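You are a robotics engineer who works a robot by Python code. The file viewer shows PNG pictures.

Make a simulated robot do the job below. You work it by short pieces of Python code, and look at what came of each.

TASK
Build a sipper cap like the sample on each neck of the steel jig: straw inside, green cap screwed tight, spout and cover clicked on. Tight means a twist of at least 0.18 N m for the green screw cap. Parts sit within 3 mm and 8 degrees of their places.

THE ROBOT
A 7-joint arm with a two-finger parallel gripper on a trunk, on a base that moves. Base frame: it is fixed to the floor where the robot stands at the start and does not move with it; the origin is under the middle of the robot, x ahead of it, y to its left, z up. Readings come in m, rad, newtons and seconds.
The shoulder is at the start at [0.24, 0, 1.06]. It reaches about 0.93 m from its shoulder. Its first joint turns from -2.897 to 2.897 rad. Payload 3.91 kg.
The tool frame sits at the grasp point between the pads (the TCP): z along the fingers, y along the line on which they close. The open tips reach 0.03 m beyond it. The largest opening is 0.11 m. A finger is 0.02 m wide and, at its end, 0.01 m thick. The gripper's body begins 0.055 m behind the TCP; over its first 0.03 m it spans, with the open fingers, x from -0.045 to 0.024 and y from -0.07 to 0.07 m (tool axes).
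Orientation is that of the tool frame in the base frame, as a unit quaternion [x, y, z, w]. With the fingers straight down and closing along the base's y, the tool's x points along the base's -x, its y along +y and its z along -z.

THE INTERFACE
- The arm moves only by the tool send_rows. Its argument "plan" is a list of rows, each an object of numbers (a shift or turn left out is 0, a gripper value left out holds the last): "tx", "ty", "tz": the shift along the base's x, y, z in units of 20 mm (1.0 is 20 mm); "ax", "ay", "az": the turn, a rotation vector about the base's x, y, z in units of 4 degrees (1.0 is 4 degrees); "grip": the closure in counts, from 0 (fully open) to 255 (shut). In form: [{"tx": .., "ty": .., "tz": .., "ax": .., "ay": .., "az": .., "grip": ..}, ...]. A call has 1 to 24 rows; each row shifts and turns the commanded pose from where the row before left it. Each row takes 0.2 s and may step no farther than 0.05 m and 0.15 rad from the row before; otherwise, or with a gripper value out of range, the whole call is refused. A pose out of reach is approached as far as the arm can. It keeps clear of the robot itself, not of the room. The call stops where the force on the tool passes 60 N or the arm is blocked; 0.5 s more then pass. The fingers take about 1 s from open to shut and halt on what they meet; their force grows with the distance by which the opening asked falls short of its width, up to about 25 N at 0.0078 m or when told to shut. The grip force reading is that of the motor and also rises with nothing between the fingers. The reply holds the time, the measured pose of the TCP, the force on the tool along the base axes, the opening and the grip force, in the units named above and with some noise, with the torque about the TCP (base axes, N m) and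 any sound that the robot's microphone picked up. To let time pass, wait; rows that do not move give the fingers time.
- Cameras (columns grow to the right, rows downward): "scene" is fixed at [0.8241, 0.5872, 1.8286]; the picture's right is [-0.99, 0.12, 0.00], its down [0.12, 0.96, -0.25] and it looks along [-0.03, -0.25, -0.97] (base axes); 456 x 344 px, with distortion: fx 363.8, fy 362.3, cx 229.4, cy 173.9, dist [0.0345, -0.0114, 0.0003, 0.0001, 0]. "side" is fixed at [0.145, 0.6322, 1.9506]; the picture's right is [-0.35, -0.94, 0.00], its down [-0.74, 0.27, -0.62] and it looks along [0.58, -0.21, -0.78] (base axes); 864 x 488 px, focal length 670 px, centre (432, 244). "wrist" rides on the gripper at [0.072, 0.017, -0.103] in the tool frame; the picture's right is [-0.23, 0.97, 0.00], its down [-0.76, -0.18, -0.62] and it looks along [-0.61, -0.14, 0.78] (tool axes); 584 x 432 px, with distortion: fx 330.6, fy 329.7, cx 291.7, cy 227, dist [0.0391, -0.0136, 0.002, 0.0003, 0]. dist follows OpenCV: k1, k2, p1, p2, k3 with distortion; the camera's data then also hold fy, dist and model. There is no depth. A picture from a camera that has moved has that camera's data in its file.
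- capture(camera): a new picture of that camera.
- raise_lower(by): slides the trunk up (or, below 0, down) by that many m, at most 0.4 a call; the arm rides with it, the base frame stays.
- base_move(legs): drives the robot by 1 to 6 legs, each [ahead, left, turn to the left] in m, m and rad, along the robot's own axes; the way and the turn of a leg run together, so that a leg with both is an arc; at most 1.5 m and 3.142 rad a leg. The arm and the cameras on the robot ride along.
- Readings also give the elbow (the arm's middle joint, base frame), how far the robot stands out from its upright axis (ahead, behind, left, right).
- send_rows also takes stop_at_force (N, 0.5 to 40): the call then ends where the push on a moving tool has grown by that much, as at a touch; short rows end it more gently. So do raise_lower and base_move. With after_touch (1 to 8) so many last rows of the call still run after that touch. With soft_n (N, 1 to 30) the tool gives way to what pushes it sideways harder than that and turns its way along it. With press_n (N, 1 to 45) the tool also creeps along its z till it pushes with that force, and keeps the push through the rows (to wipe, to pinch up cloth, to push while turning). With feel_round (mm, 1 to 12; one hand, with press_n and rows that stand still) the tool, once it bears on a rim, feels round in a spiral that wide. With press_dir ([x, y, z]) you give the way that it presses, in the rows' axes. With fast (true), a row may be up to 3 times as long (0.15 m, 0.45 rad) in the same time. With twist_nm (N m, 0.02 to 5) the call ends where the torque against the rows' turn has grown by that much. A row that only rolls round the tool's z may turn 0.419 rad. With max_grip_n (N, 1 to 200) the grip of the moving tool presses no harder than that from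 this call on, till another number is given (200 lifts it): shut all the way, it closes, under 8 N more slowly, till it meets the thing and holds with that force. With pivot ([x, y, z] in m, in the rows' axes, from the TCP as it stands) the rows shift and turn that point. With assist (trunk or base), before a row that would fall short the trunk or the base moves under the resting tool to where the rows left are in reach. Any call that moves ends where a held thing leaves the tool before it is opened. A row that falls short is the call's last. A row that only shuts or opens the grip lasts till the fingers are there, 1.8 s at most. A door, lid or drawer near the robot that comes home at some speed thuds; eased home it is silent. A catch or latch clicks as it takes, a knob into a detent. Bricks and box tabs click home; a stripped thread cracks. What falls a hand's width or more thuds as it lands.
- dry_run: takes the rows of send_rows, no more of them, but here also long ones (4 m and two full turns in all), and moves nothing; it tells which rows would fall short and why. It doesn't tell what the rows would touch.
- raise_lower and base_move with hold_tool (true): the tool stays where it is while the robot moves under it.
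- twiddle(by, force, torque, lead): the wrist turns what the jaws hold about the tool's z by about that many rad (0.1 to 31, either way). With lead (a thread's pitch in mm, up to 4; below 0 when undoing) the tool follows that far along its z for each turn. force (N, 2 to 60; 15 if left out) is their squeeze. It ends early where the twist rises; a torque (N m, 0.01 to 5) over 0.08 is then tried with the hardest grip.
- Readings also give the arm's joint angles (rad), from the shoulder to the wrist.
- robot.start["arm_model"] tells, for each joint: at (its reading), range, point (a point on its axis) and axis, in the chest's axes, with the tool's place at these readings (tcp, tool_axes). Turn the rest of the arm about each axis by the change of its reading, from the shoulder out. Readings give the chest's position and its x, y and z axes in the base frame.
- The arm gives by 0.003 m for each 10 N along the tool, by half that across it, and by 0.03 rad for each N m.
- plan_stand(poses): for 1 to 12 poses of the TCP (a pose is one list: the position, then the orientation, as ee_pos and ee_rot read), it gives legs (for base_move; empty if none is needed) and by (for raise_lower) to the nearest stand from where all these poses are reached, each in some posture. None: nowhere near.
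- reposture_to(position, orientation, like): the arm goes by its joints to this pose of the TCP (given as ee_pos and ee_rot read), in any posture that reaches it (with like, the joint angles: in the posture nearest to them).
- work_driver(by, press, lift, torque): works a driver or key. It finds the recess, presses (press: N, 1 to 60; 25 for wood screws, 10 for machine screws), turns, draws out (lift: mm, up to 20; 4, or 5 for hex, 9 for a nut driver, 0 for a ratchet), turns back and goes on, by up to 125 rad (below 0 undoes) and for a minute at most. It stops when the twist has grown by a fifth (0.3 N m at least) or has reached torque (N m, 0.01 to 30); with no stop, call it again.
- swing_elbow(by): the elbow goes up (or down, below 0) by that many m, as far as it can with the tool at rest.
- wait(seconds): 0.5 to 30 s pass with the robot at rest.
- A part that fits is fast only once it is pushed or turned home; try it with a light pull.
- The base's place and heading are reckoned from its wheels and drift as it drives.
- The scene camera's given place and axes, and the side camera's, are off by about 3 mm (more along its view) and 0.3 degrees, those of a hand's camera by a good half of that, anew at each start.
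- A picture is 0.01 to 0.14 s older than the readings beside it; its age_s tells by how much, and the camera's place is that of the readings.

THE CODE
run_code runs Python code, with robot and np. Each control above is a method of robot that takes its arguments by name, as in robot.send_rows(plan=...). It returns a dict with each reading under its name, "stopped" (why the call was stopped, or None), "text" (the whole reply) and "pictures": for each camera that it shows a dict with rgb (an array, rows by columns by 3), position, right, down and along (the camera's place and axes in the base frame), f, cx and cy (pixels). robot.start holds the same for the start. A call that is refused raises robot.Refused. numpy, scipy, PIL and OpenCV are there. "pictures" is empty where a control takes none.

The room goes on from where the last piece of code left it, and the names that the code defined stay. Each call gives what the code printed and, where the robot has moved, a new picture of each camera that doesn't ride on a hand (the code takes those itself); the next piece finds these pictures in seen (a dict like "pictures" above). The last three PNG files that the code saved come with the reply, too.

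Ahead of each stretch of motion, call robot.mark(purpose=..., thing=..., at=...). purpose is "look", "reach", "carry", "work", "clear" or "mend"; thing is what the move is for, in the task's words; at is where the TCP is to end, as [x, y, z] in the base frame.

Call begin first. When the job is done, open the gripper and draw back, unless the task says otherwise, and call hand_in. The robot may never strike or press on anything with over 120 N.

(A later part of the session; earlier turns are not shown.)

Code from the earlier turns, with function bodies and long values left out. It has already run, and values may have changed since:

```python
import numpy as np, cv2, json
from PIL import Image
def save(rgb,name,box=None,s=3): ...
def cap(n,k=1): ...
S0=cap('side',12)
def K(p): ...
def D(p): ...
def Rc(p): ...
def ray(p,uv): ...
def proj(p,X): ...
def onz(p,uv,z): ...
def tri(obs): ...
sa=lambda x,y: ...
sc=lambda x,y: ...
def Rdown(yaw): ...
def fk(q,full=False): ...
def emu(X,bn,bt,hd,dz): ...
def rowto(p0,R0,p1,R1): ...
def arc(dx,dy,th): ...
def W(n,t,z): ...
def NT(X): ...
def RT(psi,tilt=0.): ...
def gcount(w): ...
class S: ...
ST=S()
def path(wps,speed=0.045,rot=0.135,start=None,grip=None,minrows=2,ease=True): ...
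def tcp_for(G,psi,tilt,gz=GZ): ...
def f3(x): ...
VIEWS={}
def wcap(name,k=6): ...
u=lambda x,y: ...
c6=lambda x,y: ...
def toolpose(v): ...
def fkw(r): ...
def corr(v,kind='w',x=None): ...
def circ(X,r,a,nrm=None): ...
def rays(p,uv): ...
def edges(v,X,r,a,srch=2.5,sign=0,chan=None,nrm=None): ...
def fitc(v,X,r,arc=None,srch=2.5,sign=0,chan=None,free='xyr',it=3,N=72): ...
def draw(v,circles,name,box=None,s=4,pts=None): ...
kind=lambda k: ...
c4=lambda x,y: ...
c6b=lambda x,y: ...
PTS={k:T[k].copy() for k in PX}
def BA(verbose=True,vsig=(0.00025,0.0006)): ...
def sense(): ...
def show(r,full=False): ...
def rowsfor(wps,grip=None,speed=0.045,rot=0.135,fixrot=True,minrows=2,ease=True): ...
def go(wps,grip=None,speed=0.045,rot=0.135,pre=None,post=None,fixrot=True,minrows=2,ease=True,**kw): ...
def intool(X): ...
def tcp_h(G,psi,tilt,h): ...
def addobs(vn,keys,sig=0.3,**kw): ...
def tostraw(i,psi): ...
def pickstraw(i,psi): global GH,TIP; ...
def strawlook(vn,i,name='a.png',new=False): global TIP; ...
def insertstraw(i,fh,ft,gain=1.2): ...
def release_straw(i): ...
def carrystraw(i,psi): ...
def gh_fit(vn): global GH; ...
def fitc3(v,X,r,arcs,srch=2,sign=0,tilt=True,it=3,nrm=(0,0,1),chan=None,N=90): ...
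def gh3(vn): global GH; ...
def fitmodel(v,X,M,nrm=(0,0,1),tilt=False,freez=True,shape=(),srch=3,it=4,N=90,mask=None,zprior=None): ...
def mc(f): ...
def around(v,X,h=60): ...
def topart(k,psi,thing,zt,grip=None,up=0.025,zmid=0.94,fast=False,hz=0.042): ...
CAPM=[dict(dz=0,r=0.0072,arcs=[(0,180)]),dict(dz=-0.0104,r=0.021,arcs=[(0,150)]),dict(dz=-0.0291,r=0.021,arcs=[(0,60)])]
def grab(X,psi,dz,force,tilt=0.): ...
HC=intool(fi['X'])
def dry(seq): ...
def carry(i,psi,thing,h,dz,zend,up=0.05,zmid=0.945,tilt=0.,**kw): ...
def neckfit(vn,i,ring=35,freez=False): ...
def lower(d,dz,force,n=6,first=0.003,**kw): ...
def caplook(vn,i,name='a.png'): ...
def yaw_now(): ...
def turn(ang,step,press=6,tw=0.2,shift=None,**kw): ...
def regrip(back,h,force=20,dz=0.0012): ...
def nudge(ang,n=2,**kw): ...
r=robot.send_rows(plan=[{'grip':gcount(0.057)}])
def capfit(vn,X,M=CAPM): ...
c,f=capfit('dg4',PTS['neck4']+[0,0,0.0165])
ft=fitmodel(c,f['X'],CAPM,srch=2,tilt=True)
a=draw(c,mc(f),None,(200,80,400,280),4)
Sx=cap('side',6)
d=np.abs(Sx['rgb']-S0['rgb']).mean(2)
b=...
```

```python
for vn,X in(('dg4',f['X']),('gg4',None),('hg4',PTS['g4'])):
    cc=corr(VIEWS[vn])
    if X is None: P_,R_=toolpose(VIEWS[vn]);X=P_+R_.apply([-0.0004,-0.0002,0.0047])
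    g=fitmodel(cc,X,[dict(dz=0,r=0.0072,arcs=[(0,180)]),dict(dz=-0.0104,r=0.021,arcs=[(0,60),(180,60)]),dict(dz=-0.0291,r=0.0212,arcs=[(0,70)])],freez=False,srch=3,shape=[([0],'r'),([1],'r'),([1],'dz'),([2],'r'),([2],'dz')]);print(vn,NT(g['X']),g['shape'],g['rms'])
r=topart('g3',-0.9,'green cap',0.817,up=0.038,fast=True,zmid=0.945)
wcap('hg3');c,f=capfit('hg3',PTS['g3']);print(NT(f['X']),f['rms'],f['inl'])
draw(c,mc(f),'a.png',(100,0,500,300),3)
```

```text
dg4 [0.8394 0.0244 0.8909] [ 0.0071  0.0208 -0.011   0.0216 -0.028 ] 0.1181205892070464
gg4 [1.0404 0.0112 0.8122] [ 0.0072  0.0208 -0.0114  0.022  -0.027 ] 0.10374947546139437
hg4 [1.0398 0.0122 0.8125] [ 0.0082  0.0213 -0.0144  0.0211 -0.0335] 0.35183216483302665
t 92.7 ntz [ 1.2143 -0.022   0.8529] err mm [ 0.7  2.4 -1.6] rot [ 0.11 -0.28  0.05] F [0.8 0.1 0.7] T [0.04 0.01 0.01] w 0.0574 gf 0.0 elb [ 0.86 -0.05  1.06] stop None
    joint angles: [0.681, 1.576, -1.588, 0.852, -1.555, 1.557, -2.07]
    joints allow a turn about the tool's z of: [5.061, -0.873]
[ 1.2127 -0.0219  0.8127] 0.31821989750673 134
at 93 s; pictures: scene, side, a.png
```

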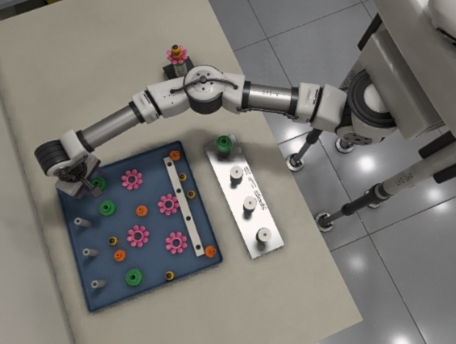

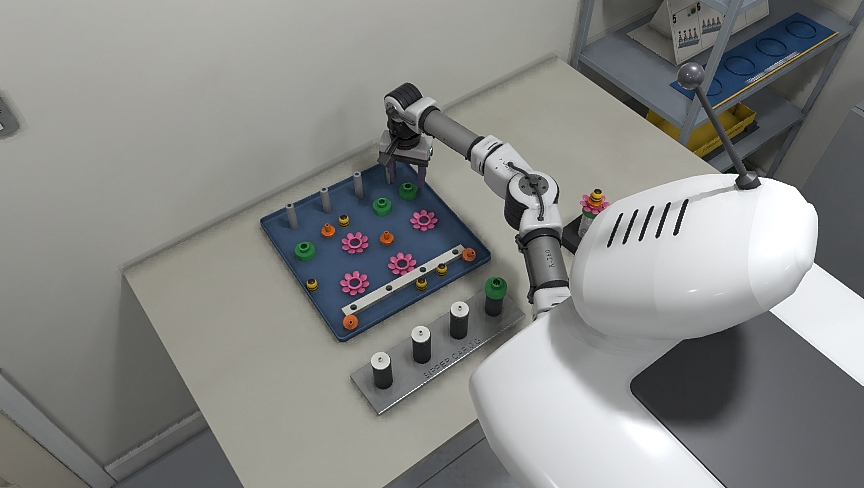

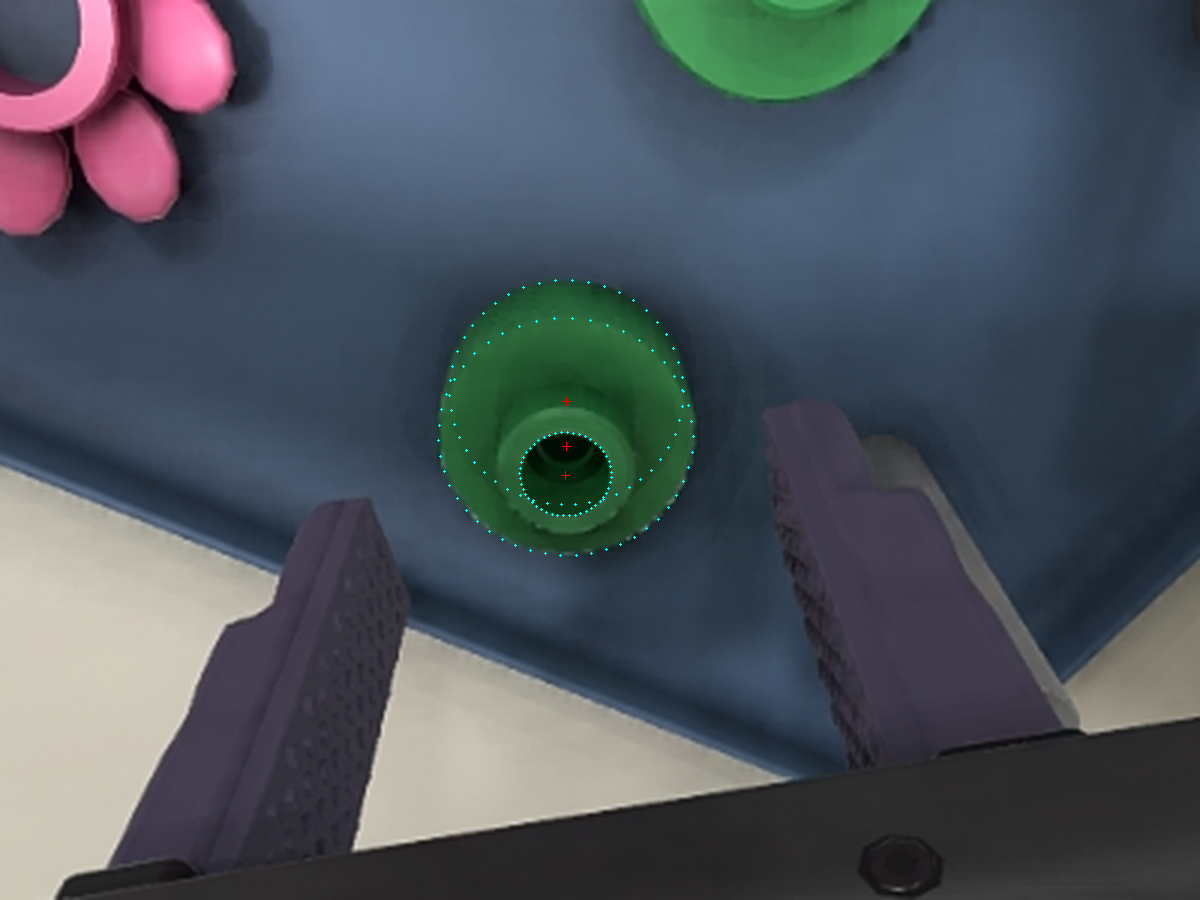

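```python
CAPM=[dict(dz=0,r=0.00715,arcs=[(0,180)]),dict(dz=-0.0111,r=0.0208,arcs=[(0,60),(180,70)]),dict(dz=-0.028,r=0.0216,arcs=[(0,60)])]
CAPH=[dict(dz=0,r=0.00715,arcs=[(0,180)]),dict(dz=-0.0111,r=0.0208,arcs=[(0,60),(180,45)]),dict(dz=-0.028,r=0.0216,arcs=[(0,55)])]
def neckfit(vn,i,ring=35,freez=False):
    c=corr(VIEWS[vn]);nk=PTS['neck%d'%i];ta=np.degrees(np.arccos(0.0175/np.linalg.norm((c['position']-nk)[:2])))
    M=[dict(dz=-0.0805,r=0.0175,arcs=[(0,72)],sign=1)]+[dict(dz=z,r=0.0175,arcs=[(ta,1),(-ta,1)],sign=1) for z in(-0.07,-0.058,-0.046)]
    if ring: M.append(dict(dz=-0.0072,r=0.0182,arcs=[(0,ring)],sign=1))
    return c,fitmodel(c,nk,M,freez=freez,srch=4)
def caplook(vn,i,name='a.png',ring=0):
    global HC
    v=wcap(vn);c,fi=capfit(vn,ST.P+ST.Ra.apply(HC),CAPH);ft=fitmodel(c,fi['X'],CAPH,srch=2,tilt=True);HC=intool(fi['X'])
    c,fn=neckfit(vn,i,ring)
    print('in hand',HC,round(fi['rms'],2),np.degrees(ST.Ra.inv().apply(ft['nrm']))[:2],'cap-neck',np.round(NT(fi['X']-fn['X'])*1000,1),'neck',NT(fn['X']),round(fn['rms'],2))
    draw(c,mc(fi)+mc(fn)[:1]+mc(fn)[4:],name,(210,30,390,250),4);return fi,fn
c,f=capfit('hg3',PTS['g3']);print(NT(f['X']),f['rms'],f['inl'])
r=grab(f['X'],-0.9,0.0055,12)
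assert 0.040<r['gripper_width']<0.044
wcap('gg3');c,fi=capfit('gg3',ST.P+ST.Ra.apply([0,0,0.005]),CAPH);HC=intool(fi['X']);print(HC,fi['rms'])
r=carry(3,0.72,'green cap',HC+[0,0,0.029],0.012,0.90,up=0.06)
fi,fn=caplook('cg3',3,ring=30)
```

```text
[ 1.2127 -0.0219  0.8127] 0.31821989750673 134
t 95.7 ntz [ 1.2102 -0.0218  0.8187] err mm [-2.5  0.1  0.4] rot [-0.31  0.36 -0.03] F [ 0.3 -0.6  0.1] T [-0.    0.03  0.03] w 0.0428 gf 12.2 elb [ 0.85 -0.05  1.04] stop None
    mean force: [-0.1, -0.03, 0.21]
    joint angles: [0.682, 1.532, -1.614, 0.859, -1.576, 1.52, -2.063]
    joints allow a turn about the tool's z of: [5.061, -0.873]
[-0.0018 -0.0003  0.0065] 0.08443046148167704
t 99.2 ntz [0.8358 0.1111 0.923 ] err mm [-1.  -2.5  0.6] rot [ 0.35  0.48 -0.25] F [0.3 0.  0.2] T [ 0.01 -0.01 -0.01] w 0.0428 gf 12.1 elb [ 0.66 -0.2   1.07] stop None
    joint angles: [1.368, 1.6, -1.332, 2.484, -1.354, 1.691, -2.723]
    joints allow a turn about the tool's z of: [3.316, -0.175]
in hand [-0.0019 -0.0003  0.0068] 0.2 [-0.2239 -0.4482] cap-neck [ 0.3 -2.  41.3] neck [0.8372 0.1142 0.8749] 0.2
at 99 s; pictures: scene, side, a.png
```

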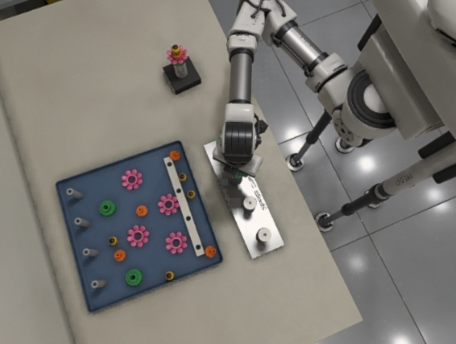

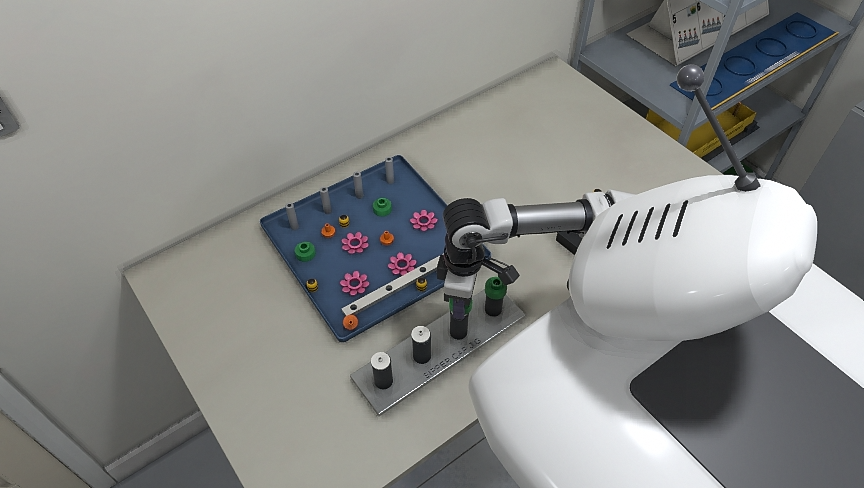

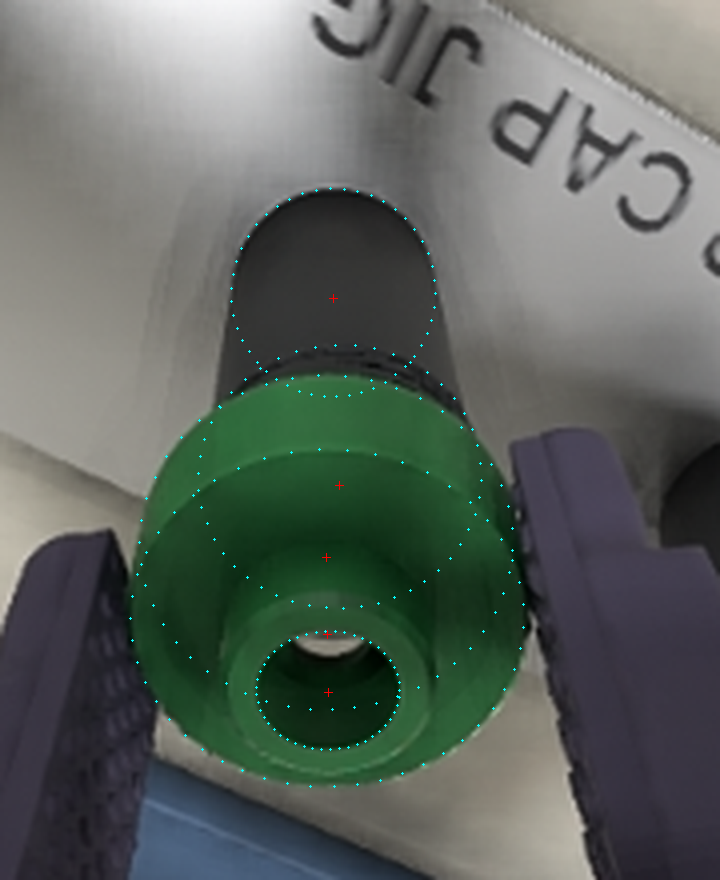

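```python
r=lower((fn['X']-fi['X'])*1.1,0.027,4,n=8,first=0.003)
fi,fn=caplook('sg3',3)
```

```text
t 101.4 ntz [0.8362 0.1138 0.9047] err mm [0.6 0.5 8.8] rot [-0.11 -0.43 -0.12] F [ 0.  -0.9 -0.6] T [-0.06  0.05 -0.02] w 0.0428 gf 12.5 elb [ 0.66 -0.2   1.07] stop stopped in row 9: the force on the tool changed by as much as was asked; the commanded pose now lies on the row's line, as far along as the tool got
    joint angles: [1.368, 1.581, -1.393, 2.506, -1.429, 1.667, -2.71]
    joints allow a turn about the tool's z of: [4.538, -0.175]
    stopped in row 9: the force on the tool changed by as much as was asked; the commanded pose now lies on the row's line, as far along as the tool got
in hand [-0.0018 -0.0003  0.0067] 0.09 [-0.2643 -0.3154] cap-neck [-0.5 -0.3 23.1] neck [0.8383 0.115  0.8749] 0.12
at 101 s; pictures: scene, side, a.png
```

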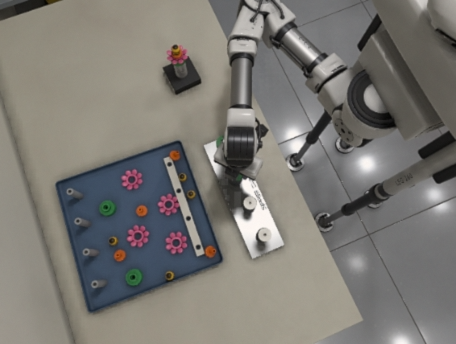

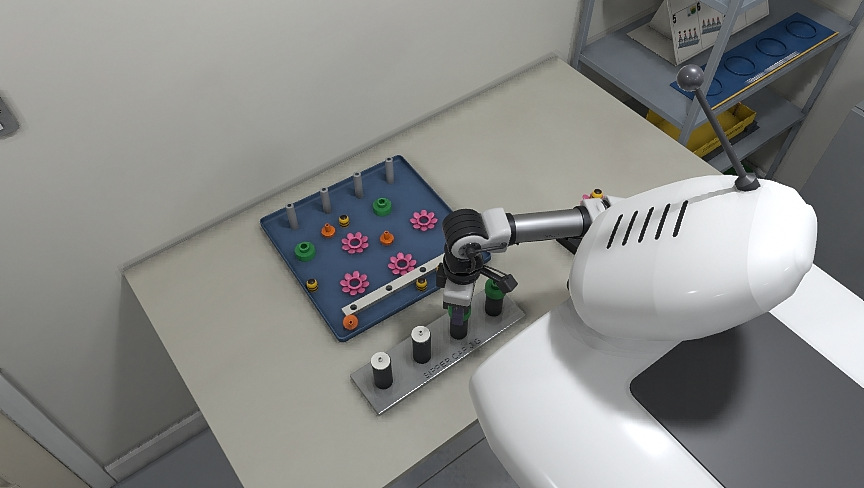

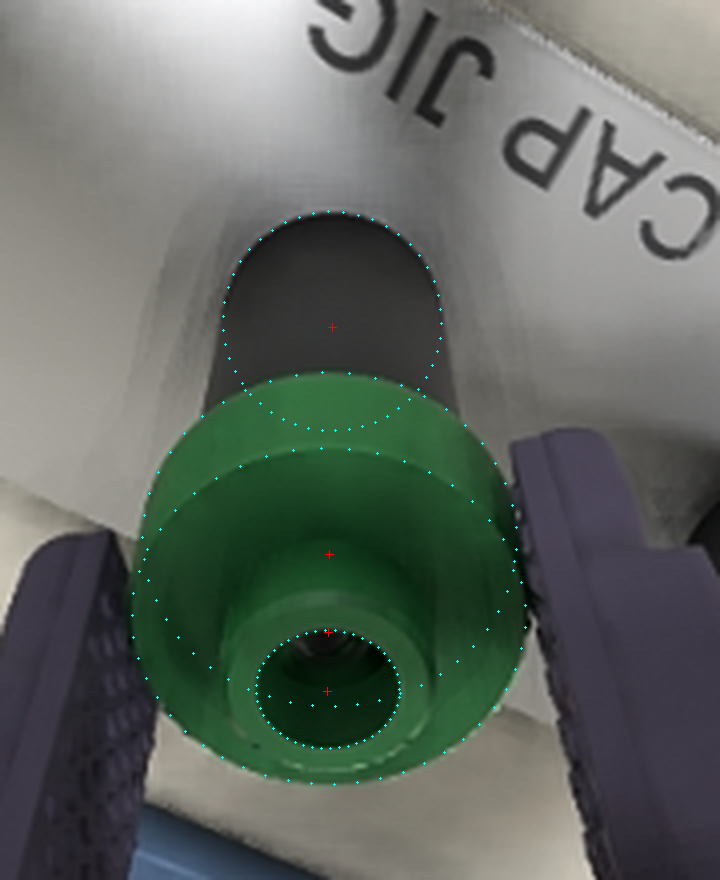

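```python
robot.mark(purpose='work',thing='green cap',at=f3(ST.P-[0,0,0.007]))
pv=lambda:f3(ST.Ra.apply([HC[0],0,0]))
try: r=turn(5.0,0.21,press=5,tw=0.22,shift=(fn['X']-fi['X'])*0.7,pivot=pv())
except robot.Refused as e:
    print('refused',e)
    r=turn(5.0,0.21,press=5,tw=0.22,pivot=pv())
fi,fn=caplook('tg3',3)
```

```text
t 106.6 ntz [0.8394 0.113  0.9006] err mm [0. 0. 0.] rot [ 0.29  0.17 -0.  ] F [-3.4 -5.3  6.3] T [-0.2   0.13  0.05] w 0.0427 gf 12.2 elb [ 0.64 -0.17  1.21] stop None
    joint angles: [1.412, 2.012, -1.543, 2.496, -1.269, 1.237, 2.178]
    joints allow a turn about the tool's z of: [0.0, -5.236]
turned 5.0 dz mm -4.1 psi -4.28
in hand [-0.0023 -0.0001  0.0064] 0.09 [-0.2665  0.0637] cap-neck [ 0.1 -0.5 19.4] neck [0.8385 0.1156 0.8749] 0.22
at 107 s; pictures: scene, side, a.png
```

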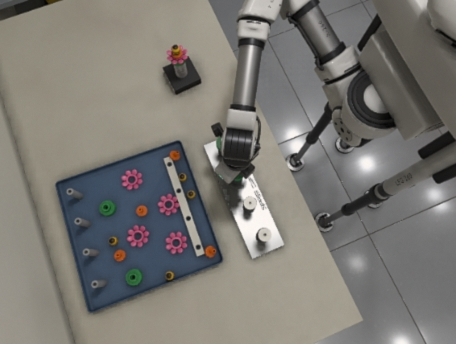

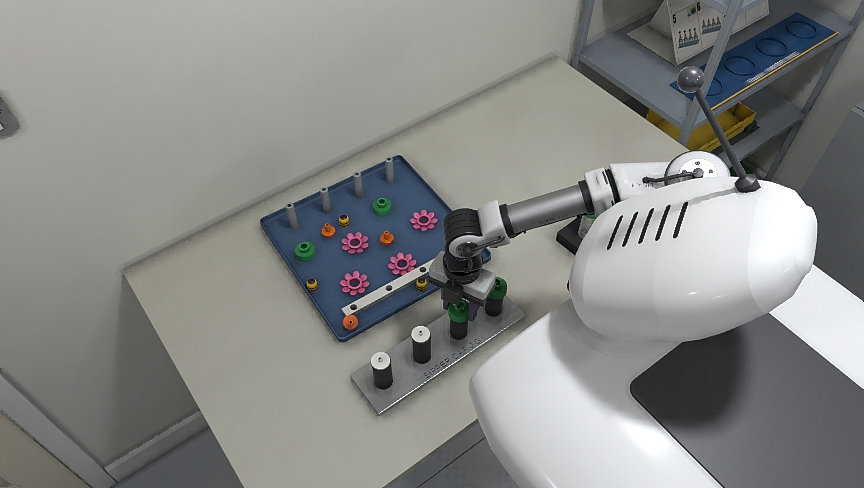

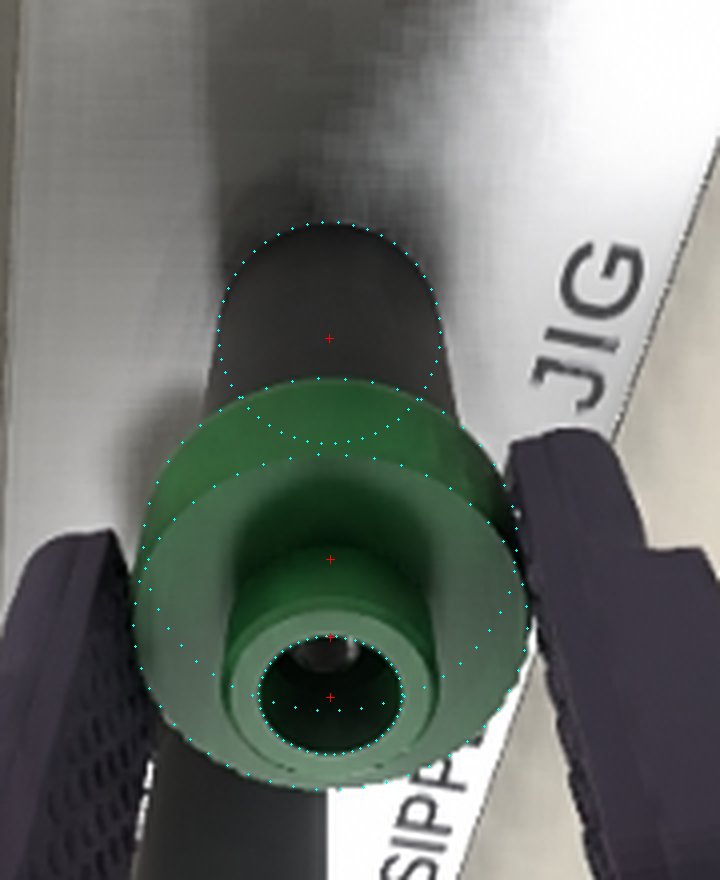

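```python
def regrip(back,h,force=12):
    F=np.array(ST.r['wrist_force']);sh=ST.Ra.apply([h[0],0,0])+F*[0.00013,0.00013,0.0003];n=int(np.ceil(back/0.41))
    rows=[{'grip':gcount(0.054)}]+[{'az':float(back/n/np.radians(4))} for _ in range(n)]+[{'tz':0},{'grip':255}]
    rows[-2].update(tx=float(sh[0]/0.02),ty=float(sh[1]/0.02),tz=float(sh[2]/0.02))
    r=robot.send_rows(plan=rows,max_grip_n=force);ST.psi+=back;ST.p=ST.P+ST.Ra.apply([h[0],0,0]);show(r);return r
r=regrip(4.1,HC);HC=np.array([0,0,HC[2]])
fi,fn=caplook('rg3',3)
F=np.array(ST.r['wrist_force'])
r=turn(3.8,0.16,press=4,tw=0.22,shift=F*0.00012,pivot=pv())
fi,fn=caplook('tg3b',3)
```

```text
t 111.7 ntz [0.8369 0.1143 0.9011] err mm [-1.6 -0.8  0.5] rot [-0.21 -0.28 -0.13] F [ 0.3 -0.9  0.5] T [0.02 0.02 0.01] w 0.0419 gf 12.6 elb [ 0.65 -0.2   1.08] stop None
    joint angles: [1.37, 1.618, -1.408, 2.505, -1.419, 1.63, -1.817]
    joints allow a turn about the tool's z of: [4.189, -1.222]
in hand [-0.0009 -0.0002  0.0074] 0.09 [-0.2791 -0.1948] cap-neck [-0.2  0.2 18.9] neck [0.838  0.1137 0.8749] 0.11
t 116.3 ntz [0.8404 0.1149 0.8984] err mm [0. 0. 0.] rot [ 0.02  0.19 -0.  ] F [ 1.8  0.3 -0.6] T [-0.18 -0.01 -0.27] w 0.0419 gf 12.6 elb [ 0.65 -0.18  1.17] stop stopped in row 21: the torque grew by the amount asked; the commanded pose is now the measured one
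    joint angles: [1.401, 1.899, -1.506, 2.496, -1.318, 1.347, 1.183]
    joints allow a turn about the tool's z of: [0.873, -4.189]
    stopped in row 21: the torque grew by the amount asked; the commanded pose is now the measured one
turned 3.07 dz mm -2.7 psi -3.24
in hand [-0.0018 -0.0002  0.0073] 0.09 [-0.1526 -0.1037] cap-neck [ 0.   0.  16.2] neck [0.8386 0.1152 0.8749] 0.08
at 116 s; pictures: scene, side, a.png
```

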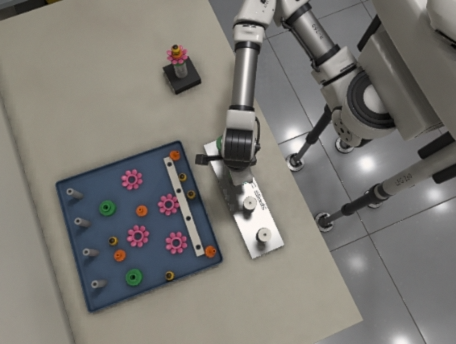

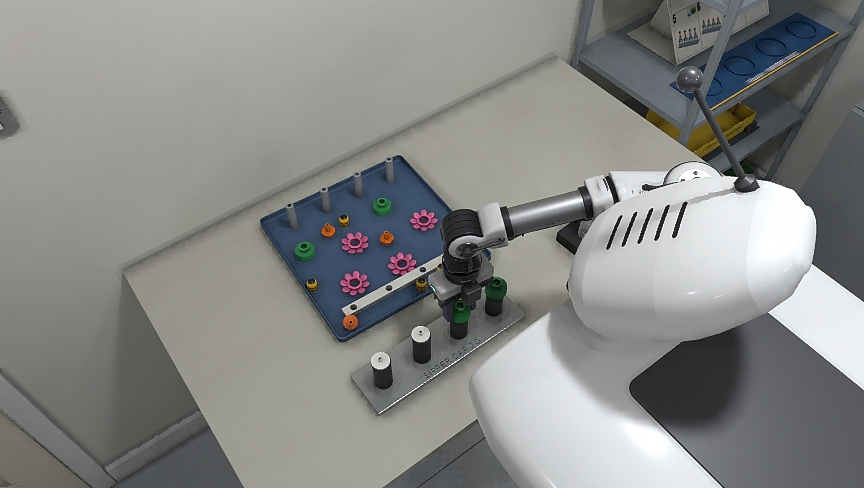

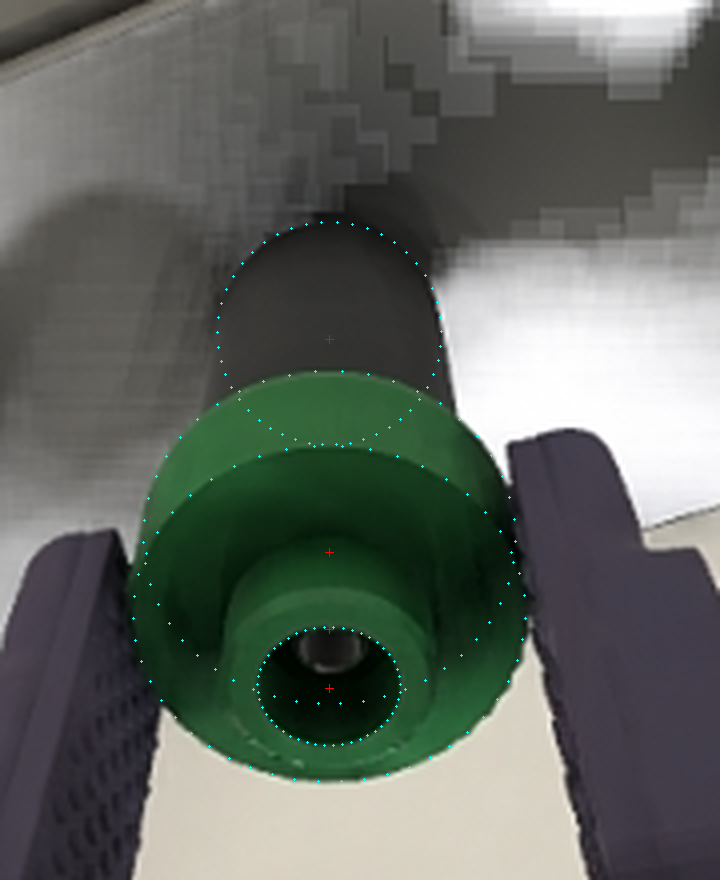

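```python
r=nudge(0.048)
```

```text
t 117.2 ntz [0.8406 0.1147 0.8987] err mm [ 0.1 -0.2  0.3] rot [0.13 0.06 1.33] F [ 1.9 -1.2  0. ] T [ 0.01 -0.05  0.43] w 0.0419 gf 12.1 elb [ 0.64 -0.18  1.18] stop None
    mean force: [0.56, -0.52, 0.13]
    joint angles: [1.4, 1.901, -1.508, 2.496, -1.318, 1.346, 1.208]
    joints allow a turn about the tool's z of: [0.873, -4.189]
dq7 0.025
at 117 s; pictures: scene, side
```

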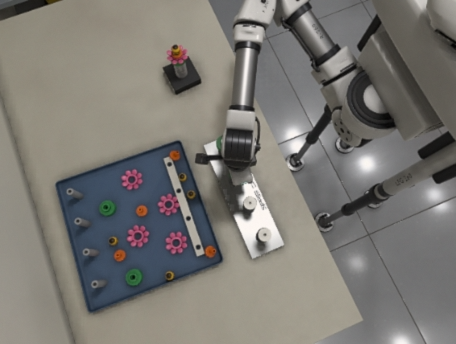

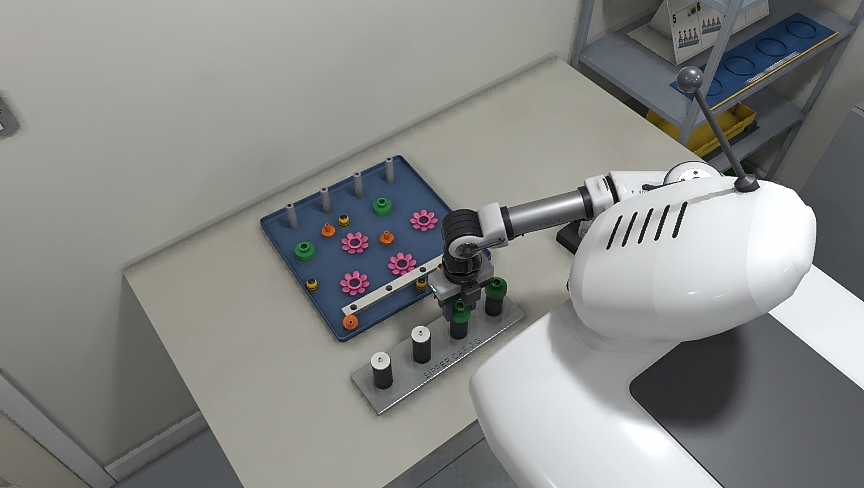

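```python
def release_cap(i):
    robot.mark(purpose='clear',thing='green cap',at=f3(ST.P+[0,0,0.035]))
    r=robot.send_rows(plan=[{'grip':gcount(0.058)}]);show(r)
    wcap('dg%d'%i);c,f=capfit('dg%d'%i,PTS['neck%d'%i]+[0,0,0.016]);ft=fitmodel(c,f['X'],CAPM,srch=2,tilt=True)
    print('cap done',NT(f['X']),round(f['rms'],2),f['inl'],np.degrees(ST.Ra.inv().apply(ft['nrm']))[:2])
    return draw(c,mc(f),None,(200,80,400,280),3)
def fetchcap(k,psi,i,psn):
    global HC
    topart(k,psi,'green cap',0.817,up=0.036,fast=True,zmid=0.945)
    wcap('h'+k);c,f=capfit('h'+k,PTS[k]);print(NT(f['X']),f['rms'],f['inl']);b=draw(c,mc(f),None,(200,50,400,250),3)
    assert f['inl']>90 and np.linalg.norm(f['X']-PTS[k])<0.007
    r=grab(f['X'],psi,0.005,12)
    assert 0.040<r['gripper_width']<0.044
    wcap('g'+k);c,fi=capfit('g'+k,ST.P+ST.Ra.apply([0,0,0.005]),CAPH);HC=intool(fi['X']);print(HC,fi['rms'])
    carry(i,psn,'green cap',HC+[0,0,0.029],0.012,0.90,up=0.06,zmid=0.955)
    return b
a=release_cap(3)
b=fetchcap('g2',-0.5,2,1.0);Image.fromarray(np.hstack([a,b])).save('b.png')
fi,fn=caplook('cg2',2,ring=30)
```

```text
t 118.0 ntz [0.8399 0.1138 0.8994] err mm [-0.6 -1.   0.9] rot [0.04 0.12 0.36] F [-0.9  0.4 -0.5] T [ 0.   -0.02  0.  ] w 0.058 gf 0.0 elb [ 0.64 -0.18  1.18] stop None
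    mean force: [0.42, -0.14, 0.25]
    joint angles: [1.401, 1.902, -1.508, 2.496, -1.316, 1.342, 1.223]
    joints allow a turn about the tool's z of: [0.873, -4.189]
cap done [0.838  0.1142 0.8918] 0.2 133 [-0.077  -0.0487]
t 120.8 ntz [1.2079 0.0538 0.8512] err mm [-1.2  1.6 -3.2] rot [0.07 0.1  0.29] F [-0.5 -0.8  0.3] T [-0.03  0.02  0.01] w 0.058 gf 0.1 elb [ 0.86 -0.04  1.05] stop None
    joint angles: [0.648, 1.578, -1.581, 1.007, -1.559, 1.569, -2.285]
    joints allow a turn about the tool's z of: [5.236, -0.698]
[1.2082 0.0535 0.8128] 0.2992381230036663 144
t 123.6 ntz [1.2072 0.0532 0.8192] err mm [-1.  -0.3  1.5] rot [-0.35 -0.41 -0.34] F [ 0.5 -0.1 -0.6] T [ 0.05 -0.02  0.  ] w 0.043 gf 13.1 elb [ 0.86 -0.04  1.04] stop None
    mean force: [0.04, 0.1, -0.15]
    joint angles: [0.651, 1.536, -1.607, 1.012, -1.587, 1.517, -2.271]
    joints allow a turn about the tool's z of: [5.236, -0.698]
[-0.0004 -0.0001  0.0068] 0.17521931059639115
t 126.8 ntz [0.8364 0.2039 0.9232] err mm [-0.7 -0.6  0.5] rot [-0.02  0.31  0.35] F [-0.2  0.3  0.3] T [0.04 0.02 0.02] w 0.043 gf 12.1 elb [ 0.76 -0.15  1.08] stop None
    joint angles: [1.051, 1.621, -1.332, 2.475, -1.347, 1.677, -2.702]
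    joints allow a turn about the tool's z of: [5.76, -0.349]
in hand [-0.0003 -0.0002  0.0069] 0.21 [-0.4803  0.0819] cap-neck [ 0.1 -1.1 41.4] neck [0.8366 0.2052 0.8749] 0.1
at 127 s; pictures: scene, side, b.png, a.png
```

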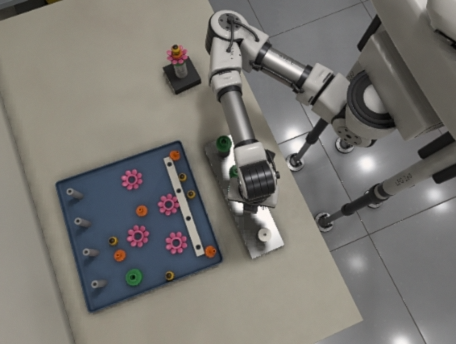

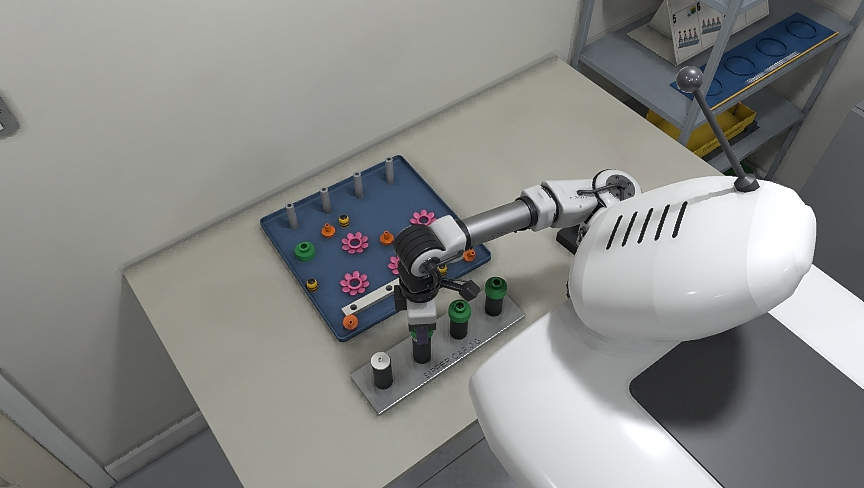

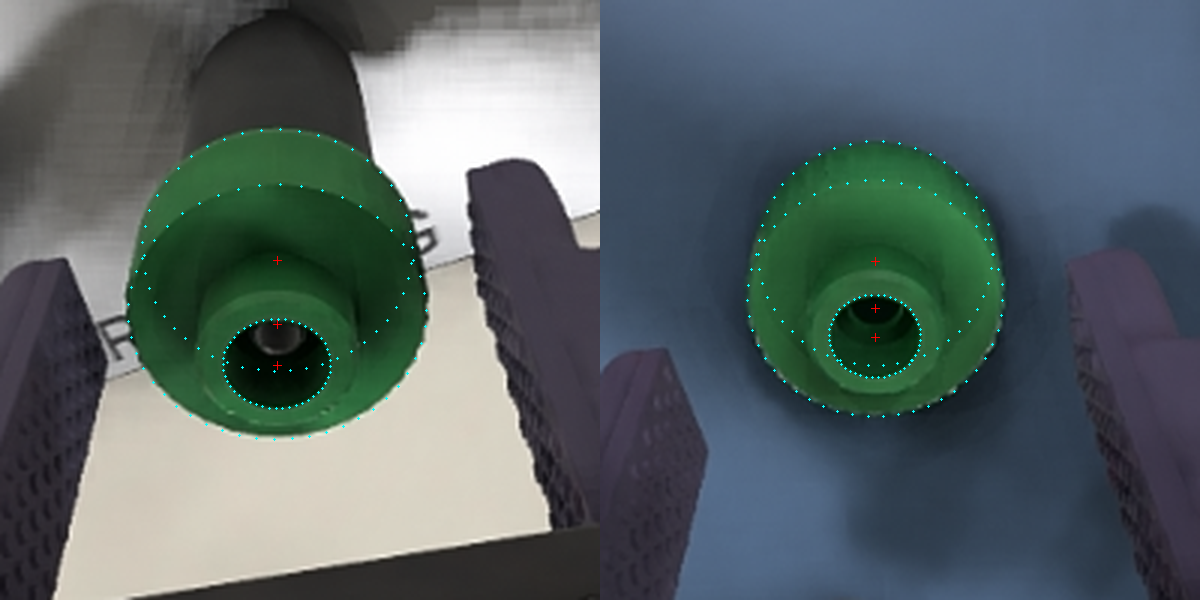

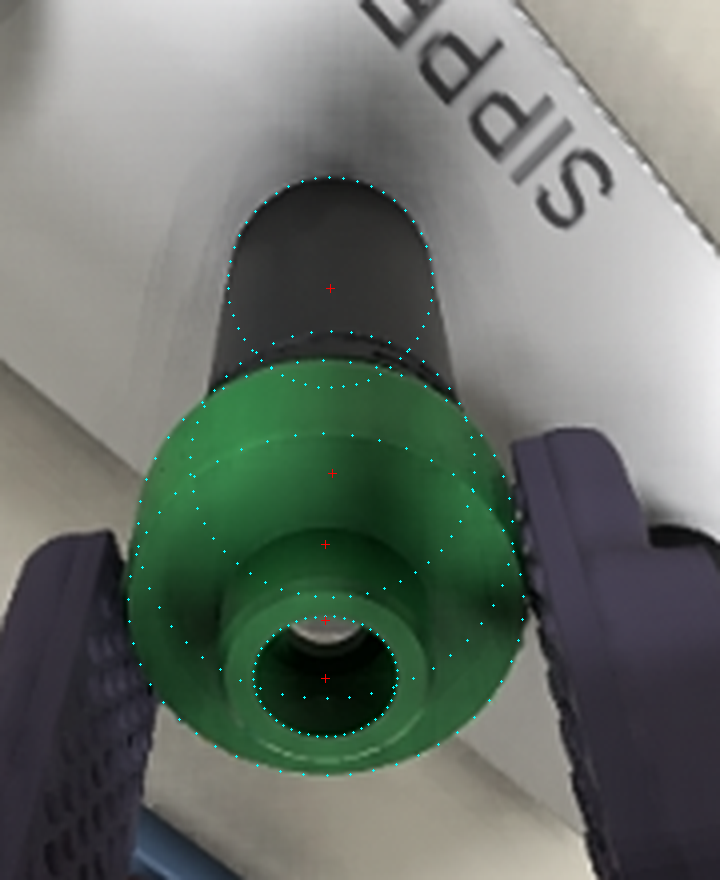

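```python
def turnrows(steps,press,tw,shift=None,**kw):
    rows=[{'az':float(-s/np.radians(4))} for s in steps]
    if shift is not None: rows[0].update(tx=float(shift[0]/0.02),ty=float(shift[1]/0.02))
    z0=ST.P[2];ps0=ST.psi;q7=ST.r['joint angles'][6]
    r=robot.send_rows(plan=rows,press_n=press,twist_nm=tw,**kw)
    ST.psi=ps0-(r['joint angles'][6]-q7);ST.r=r;sense();ST.psi=yaw_now();ST.p=ST.P.copy();show(r)
    print('turned',round(ps0-ST.psi,2),'dz mm',round((ST.P[2]-z0)*1000,1),'psi',round(ST.psi,2));return r
def screw(i,fi,fn):
    global HC
    r=lower((fn['X']-fi['X'])*1.1,0.028,4,n=8,first=0.003)
    fi,fn=caplook('sg%d'%i,i);d=fi['X']-fn['X']
    assert r['stopped'] and 0.019<d[2]<0.0255 and np.linalg.norm(d[:2])<0.0016
    robot.mark(purpose='work',thing='green cap',at=f3(ST.P-[0,0,0.007]))
    r=turn(5.0,0.21,press=5,tw=0.22,shift=-d*0.5,pivot=pv())
    fi,fn=caplook('tg%d'%i,i);assert not r['stopped'] and (fi['X']-fn['X'])[2]<0.021
    r=regrip(3.7,HC);HC=np.array([0,0,HC[2]])
    fi,fn=caplook('rg%d'%i,i)
    r=turnrows([0.21]*13+[0.08]*11,4,0.24,shift=np.array(ST.r['wrist_force'])*0.00012,pivot=pv())
    fi,fn=caplook('tg%db'%i,i);return r
r=screw(2,fi,fn)
```

```text
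t 128.9 ntz [0.8375 0.2057 0.904 ] err mm [1.2 0.5 8.8] rot [-0.16 -0.13 -0.24] F [-3.3  0.7  1. ] T [-0.05 -0.09 -0.01] w 0.043 gf 12.9 elb [ 0.76 -0.14  1.07] stop stopped in row 8: the force on the tool changed by as much as was asked; the commanded pose now lies on the row's line, as far along as the tool got
    joint angles: [1.049, 1.602, -1.398, 2.489, -1.415, 1.653, -2.686]
    joints allow a turn about the tool's z of: [5.76, -0.349]
    stopped in row 8: the force on the tool changed by as much as was asked; the commanded pose now lies on the row's line, as far along as the tool got
in hand [-0.     -0.0002  0.0072] 0.08 [-0.0097 -0.0657] cap-neck [-0.2 -0.1 21.9] neck [0.838  0.2057 0.8749] 0.1
t 134.2 ntz [0.8387 0.2043 0.8997] err mm [0. 0. 0.] rot [ 0.03 -0.17 -0.  ] F [-4.9 -0.2  3.9] T [0.03 0.12 0.01] w 0.043 gf 12.6 elb [ 0.72 -0.1   1.25] stop None
    joint angles: [1.096, 2.142, -1.583, 2.492, -1.21, 1.117, 2.176]
    joints allow a turn about the tool's z of: [0.698, -5.236]
turned 5.01 dz mm -4.2 psi -4.01
in hand [-0.0003 -0.0002  0.0072] 0.1 [-0.0557 -0.2465] cap-neck [-0.2  0.1 17.7] neck [0.8389 0.2046 0.8749] 0.1
t 139.6 ntz [0.837  0.2058 0.9004] err mm [-1.5  1.2  0.6] rot [-0.45  0.21 -0.07] F [-1.3 -2.7  1.1] T [ 0.06 -0.03  0.02] w 0.0432 gf 12.1 elb [ 0.76 -0.15  1.09] stop None
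    joint angles: [1.052, 1.644, -1.428, 2.489, -1.41, 1.606, -1.389]
    joints allow a turn about the tool's z of: [4.538, -1.571]
in hand [-0.0006 -0.0003  0.0067] 0.08 [ 0.122  -0.4168] cap-neck [-0.2  0.3 18.8] neck [0.8377 0.2049 0.8749] 0.11
t 143.8 ntz [0.8393 0.2039 0.8977] err mm [0. 0. 0.] rot [-0.05  0.09 -0.  ] F [ 3.  -0.7  0.9] T [-0.12  0.03 -0.06] w 0.0431 gf 12.5 elb [ 0.74 -0.13  1.18] stop stopped in row 19: the torque grew by the amount asked; the commanded pose is now the measured one
    joint angles: [1.086, 1.932, -1.529, 2.487, -1.312, 1.312, 1.566]
    joints allow a turn about the tool's z of: [1.396, -4.538]
    stopped in row 19: the torque grew by the amount asked; the commanded pose is now the measured one
turned 3.02 dz mm -2.7 psi -3.33
in hand [-0.0026 -0.0001  0.0065] 0.08 [-0.0674 -0.0063] cap-neck [ 0.1 -0.1 16.3] neck [0.8367 0.2046 0.8749] 0.09
at 144 s; pictures: scene, side, a.png
```

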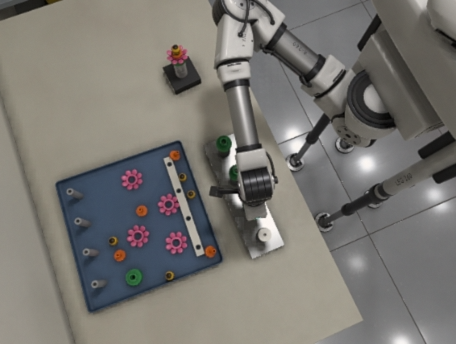

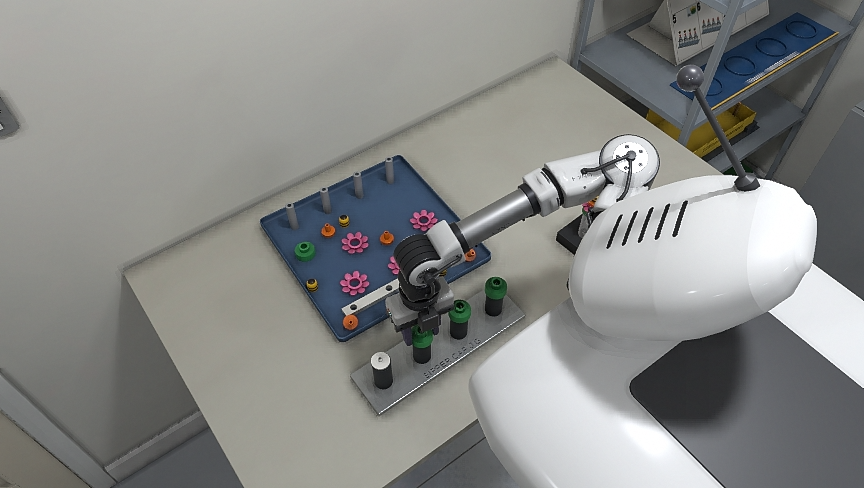

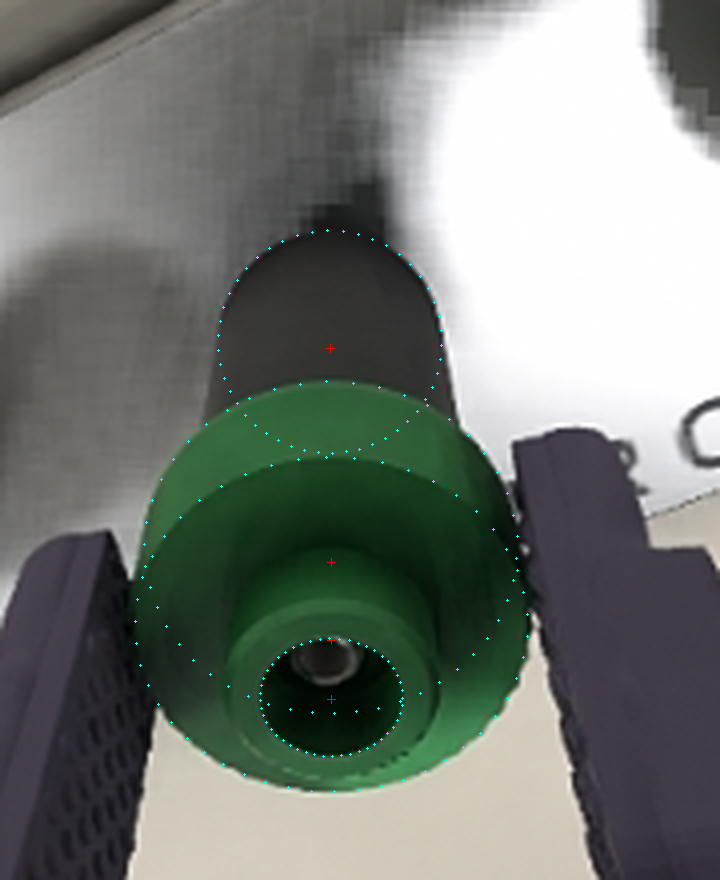

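```python
r=nudge(0.036)
```

```text
t 144.6 ntz [0.8392 0.2041 0.8971] err mm [-0.2  0.2 -0.5] rot [-0.08 -0.02  0.15] F [ 3.1 -1.3  0. ] T [ 0.07 -0.08  0.11] w 0.0431 gf 11.9 elb [ 0.74 -0.14  1.17] stop None
    mean force: [3.32, -0.93, 0.42]
    joint angles: [1.082, 1.868, -1.511, 2.491, -1.344, 1.372, 1.618]
    joints allow a turn about the tool's z of: [1.396, -4.712]
dq7 0.052
at 145 s; pictures: scene, side
```

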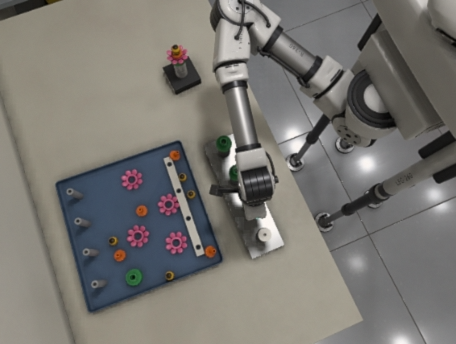

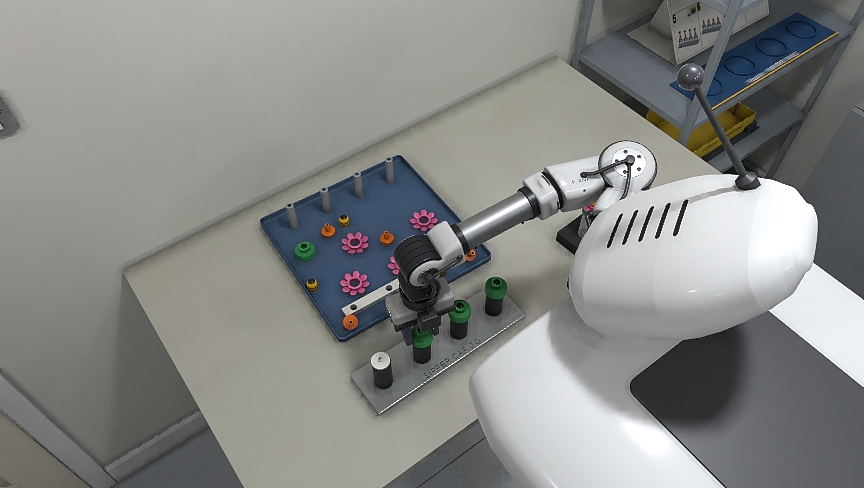

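```python
r=nudge(0.04)
```

```text
t 145.5 ntz [0.8402 0.2033 0.8975] err mm [ 0.8 -0.7 -0.2] rot [-0.1   0.02  0.48] F [ 1.8 -5.2 -0.3] T [ 0.06 -0.09  0.18] w 0.0431 gf 12.3 elb [ 0.74 -0.14  1.17] stop None
    mean force: [2.37, -3.68, 0.36]
    joint angles: [1.08, 1.873, -1.513, 2.487, -1.34, 1.368, 1.651]
    joints allow a turn about the tool's z of: [1.396, -4.712]
dq7 0.033
at 146 s; pictures: scene, side
```

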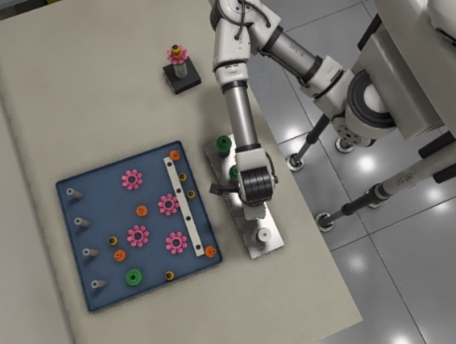

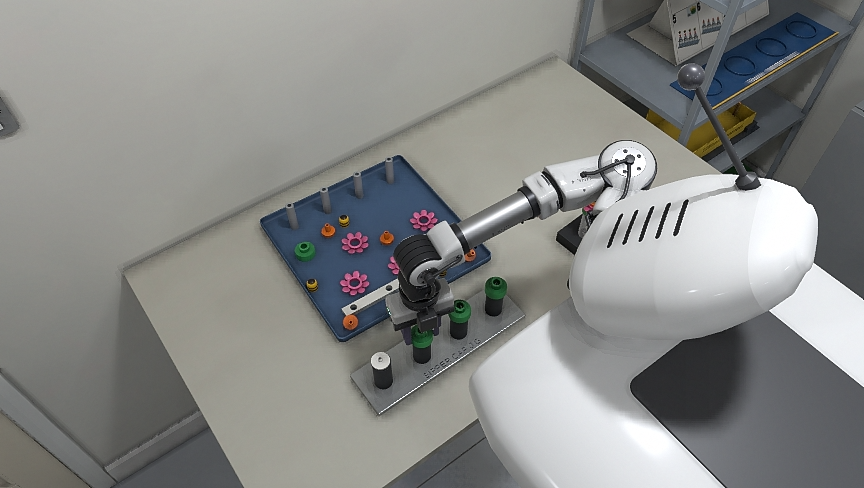

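```python
r=nudge(0.045,max_grip_n=20)
fi,fn=caplook('tg2c',2)
```

```text
t 146.5 ntz [0.839  0.2044 0.8991] err mm [-0.4  0.5  1.4] rot [-0.15  0.26  0.66] F [ 1.  -4.4  0.5] T [-0.01 -0.06  0.38] w 0.0429 gf 19.8 elb [ 0.74 -0.14  1.17] stop None
    mean force: [2.3, -3.81, -0.21]
    joint angles: [1.079, 1.878, -1.517, 2.487, -1.335, 1.367, 1.691]
    joints allow a turn about the tool's z of: [1.396, -4.712]
dq7 0.04
in hand [-0.0022 -0.0001  0.0066] 0.09 [-0.1071  0.2197] cap-neck [ 0.4 -0.4 17.6] neck [0.8364 0.2056 0.8749] 0.21
at 146 s; pictures: scene, side, a.png
```

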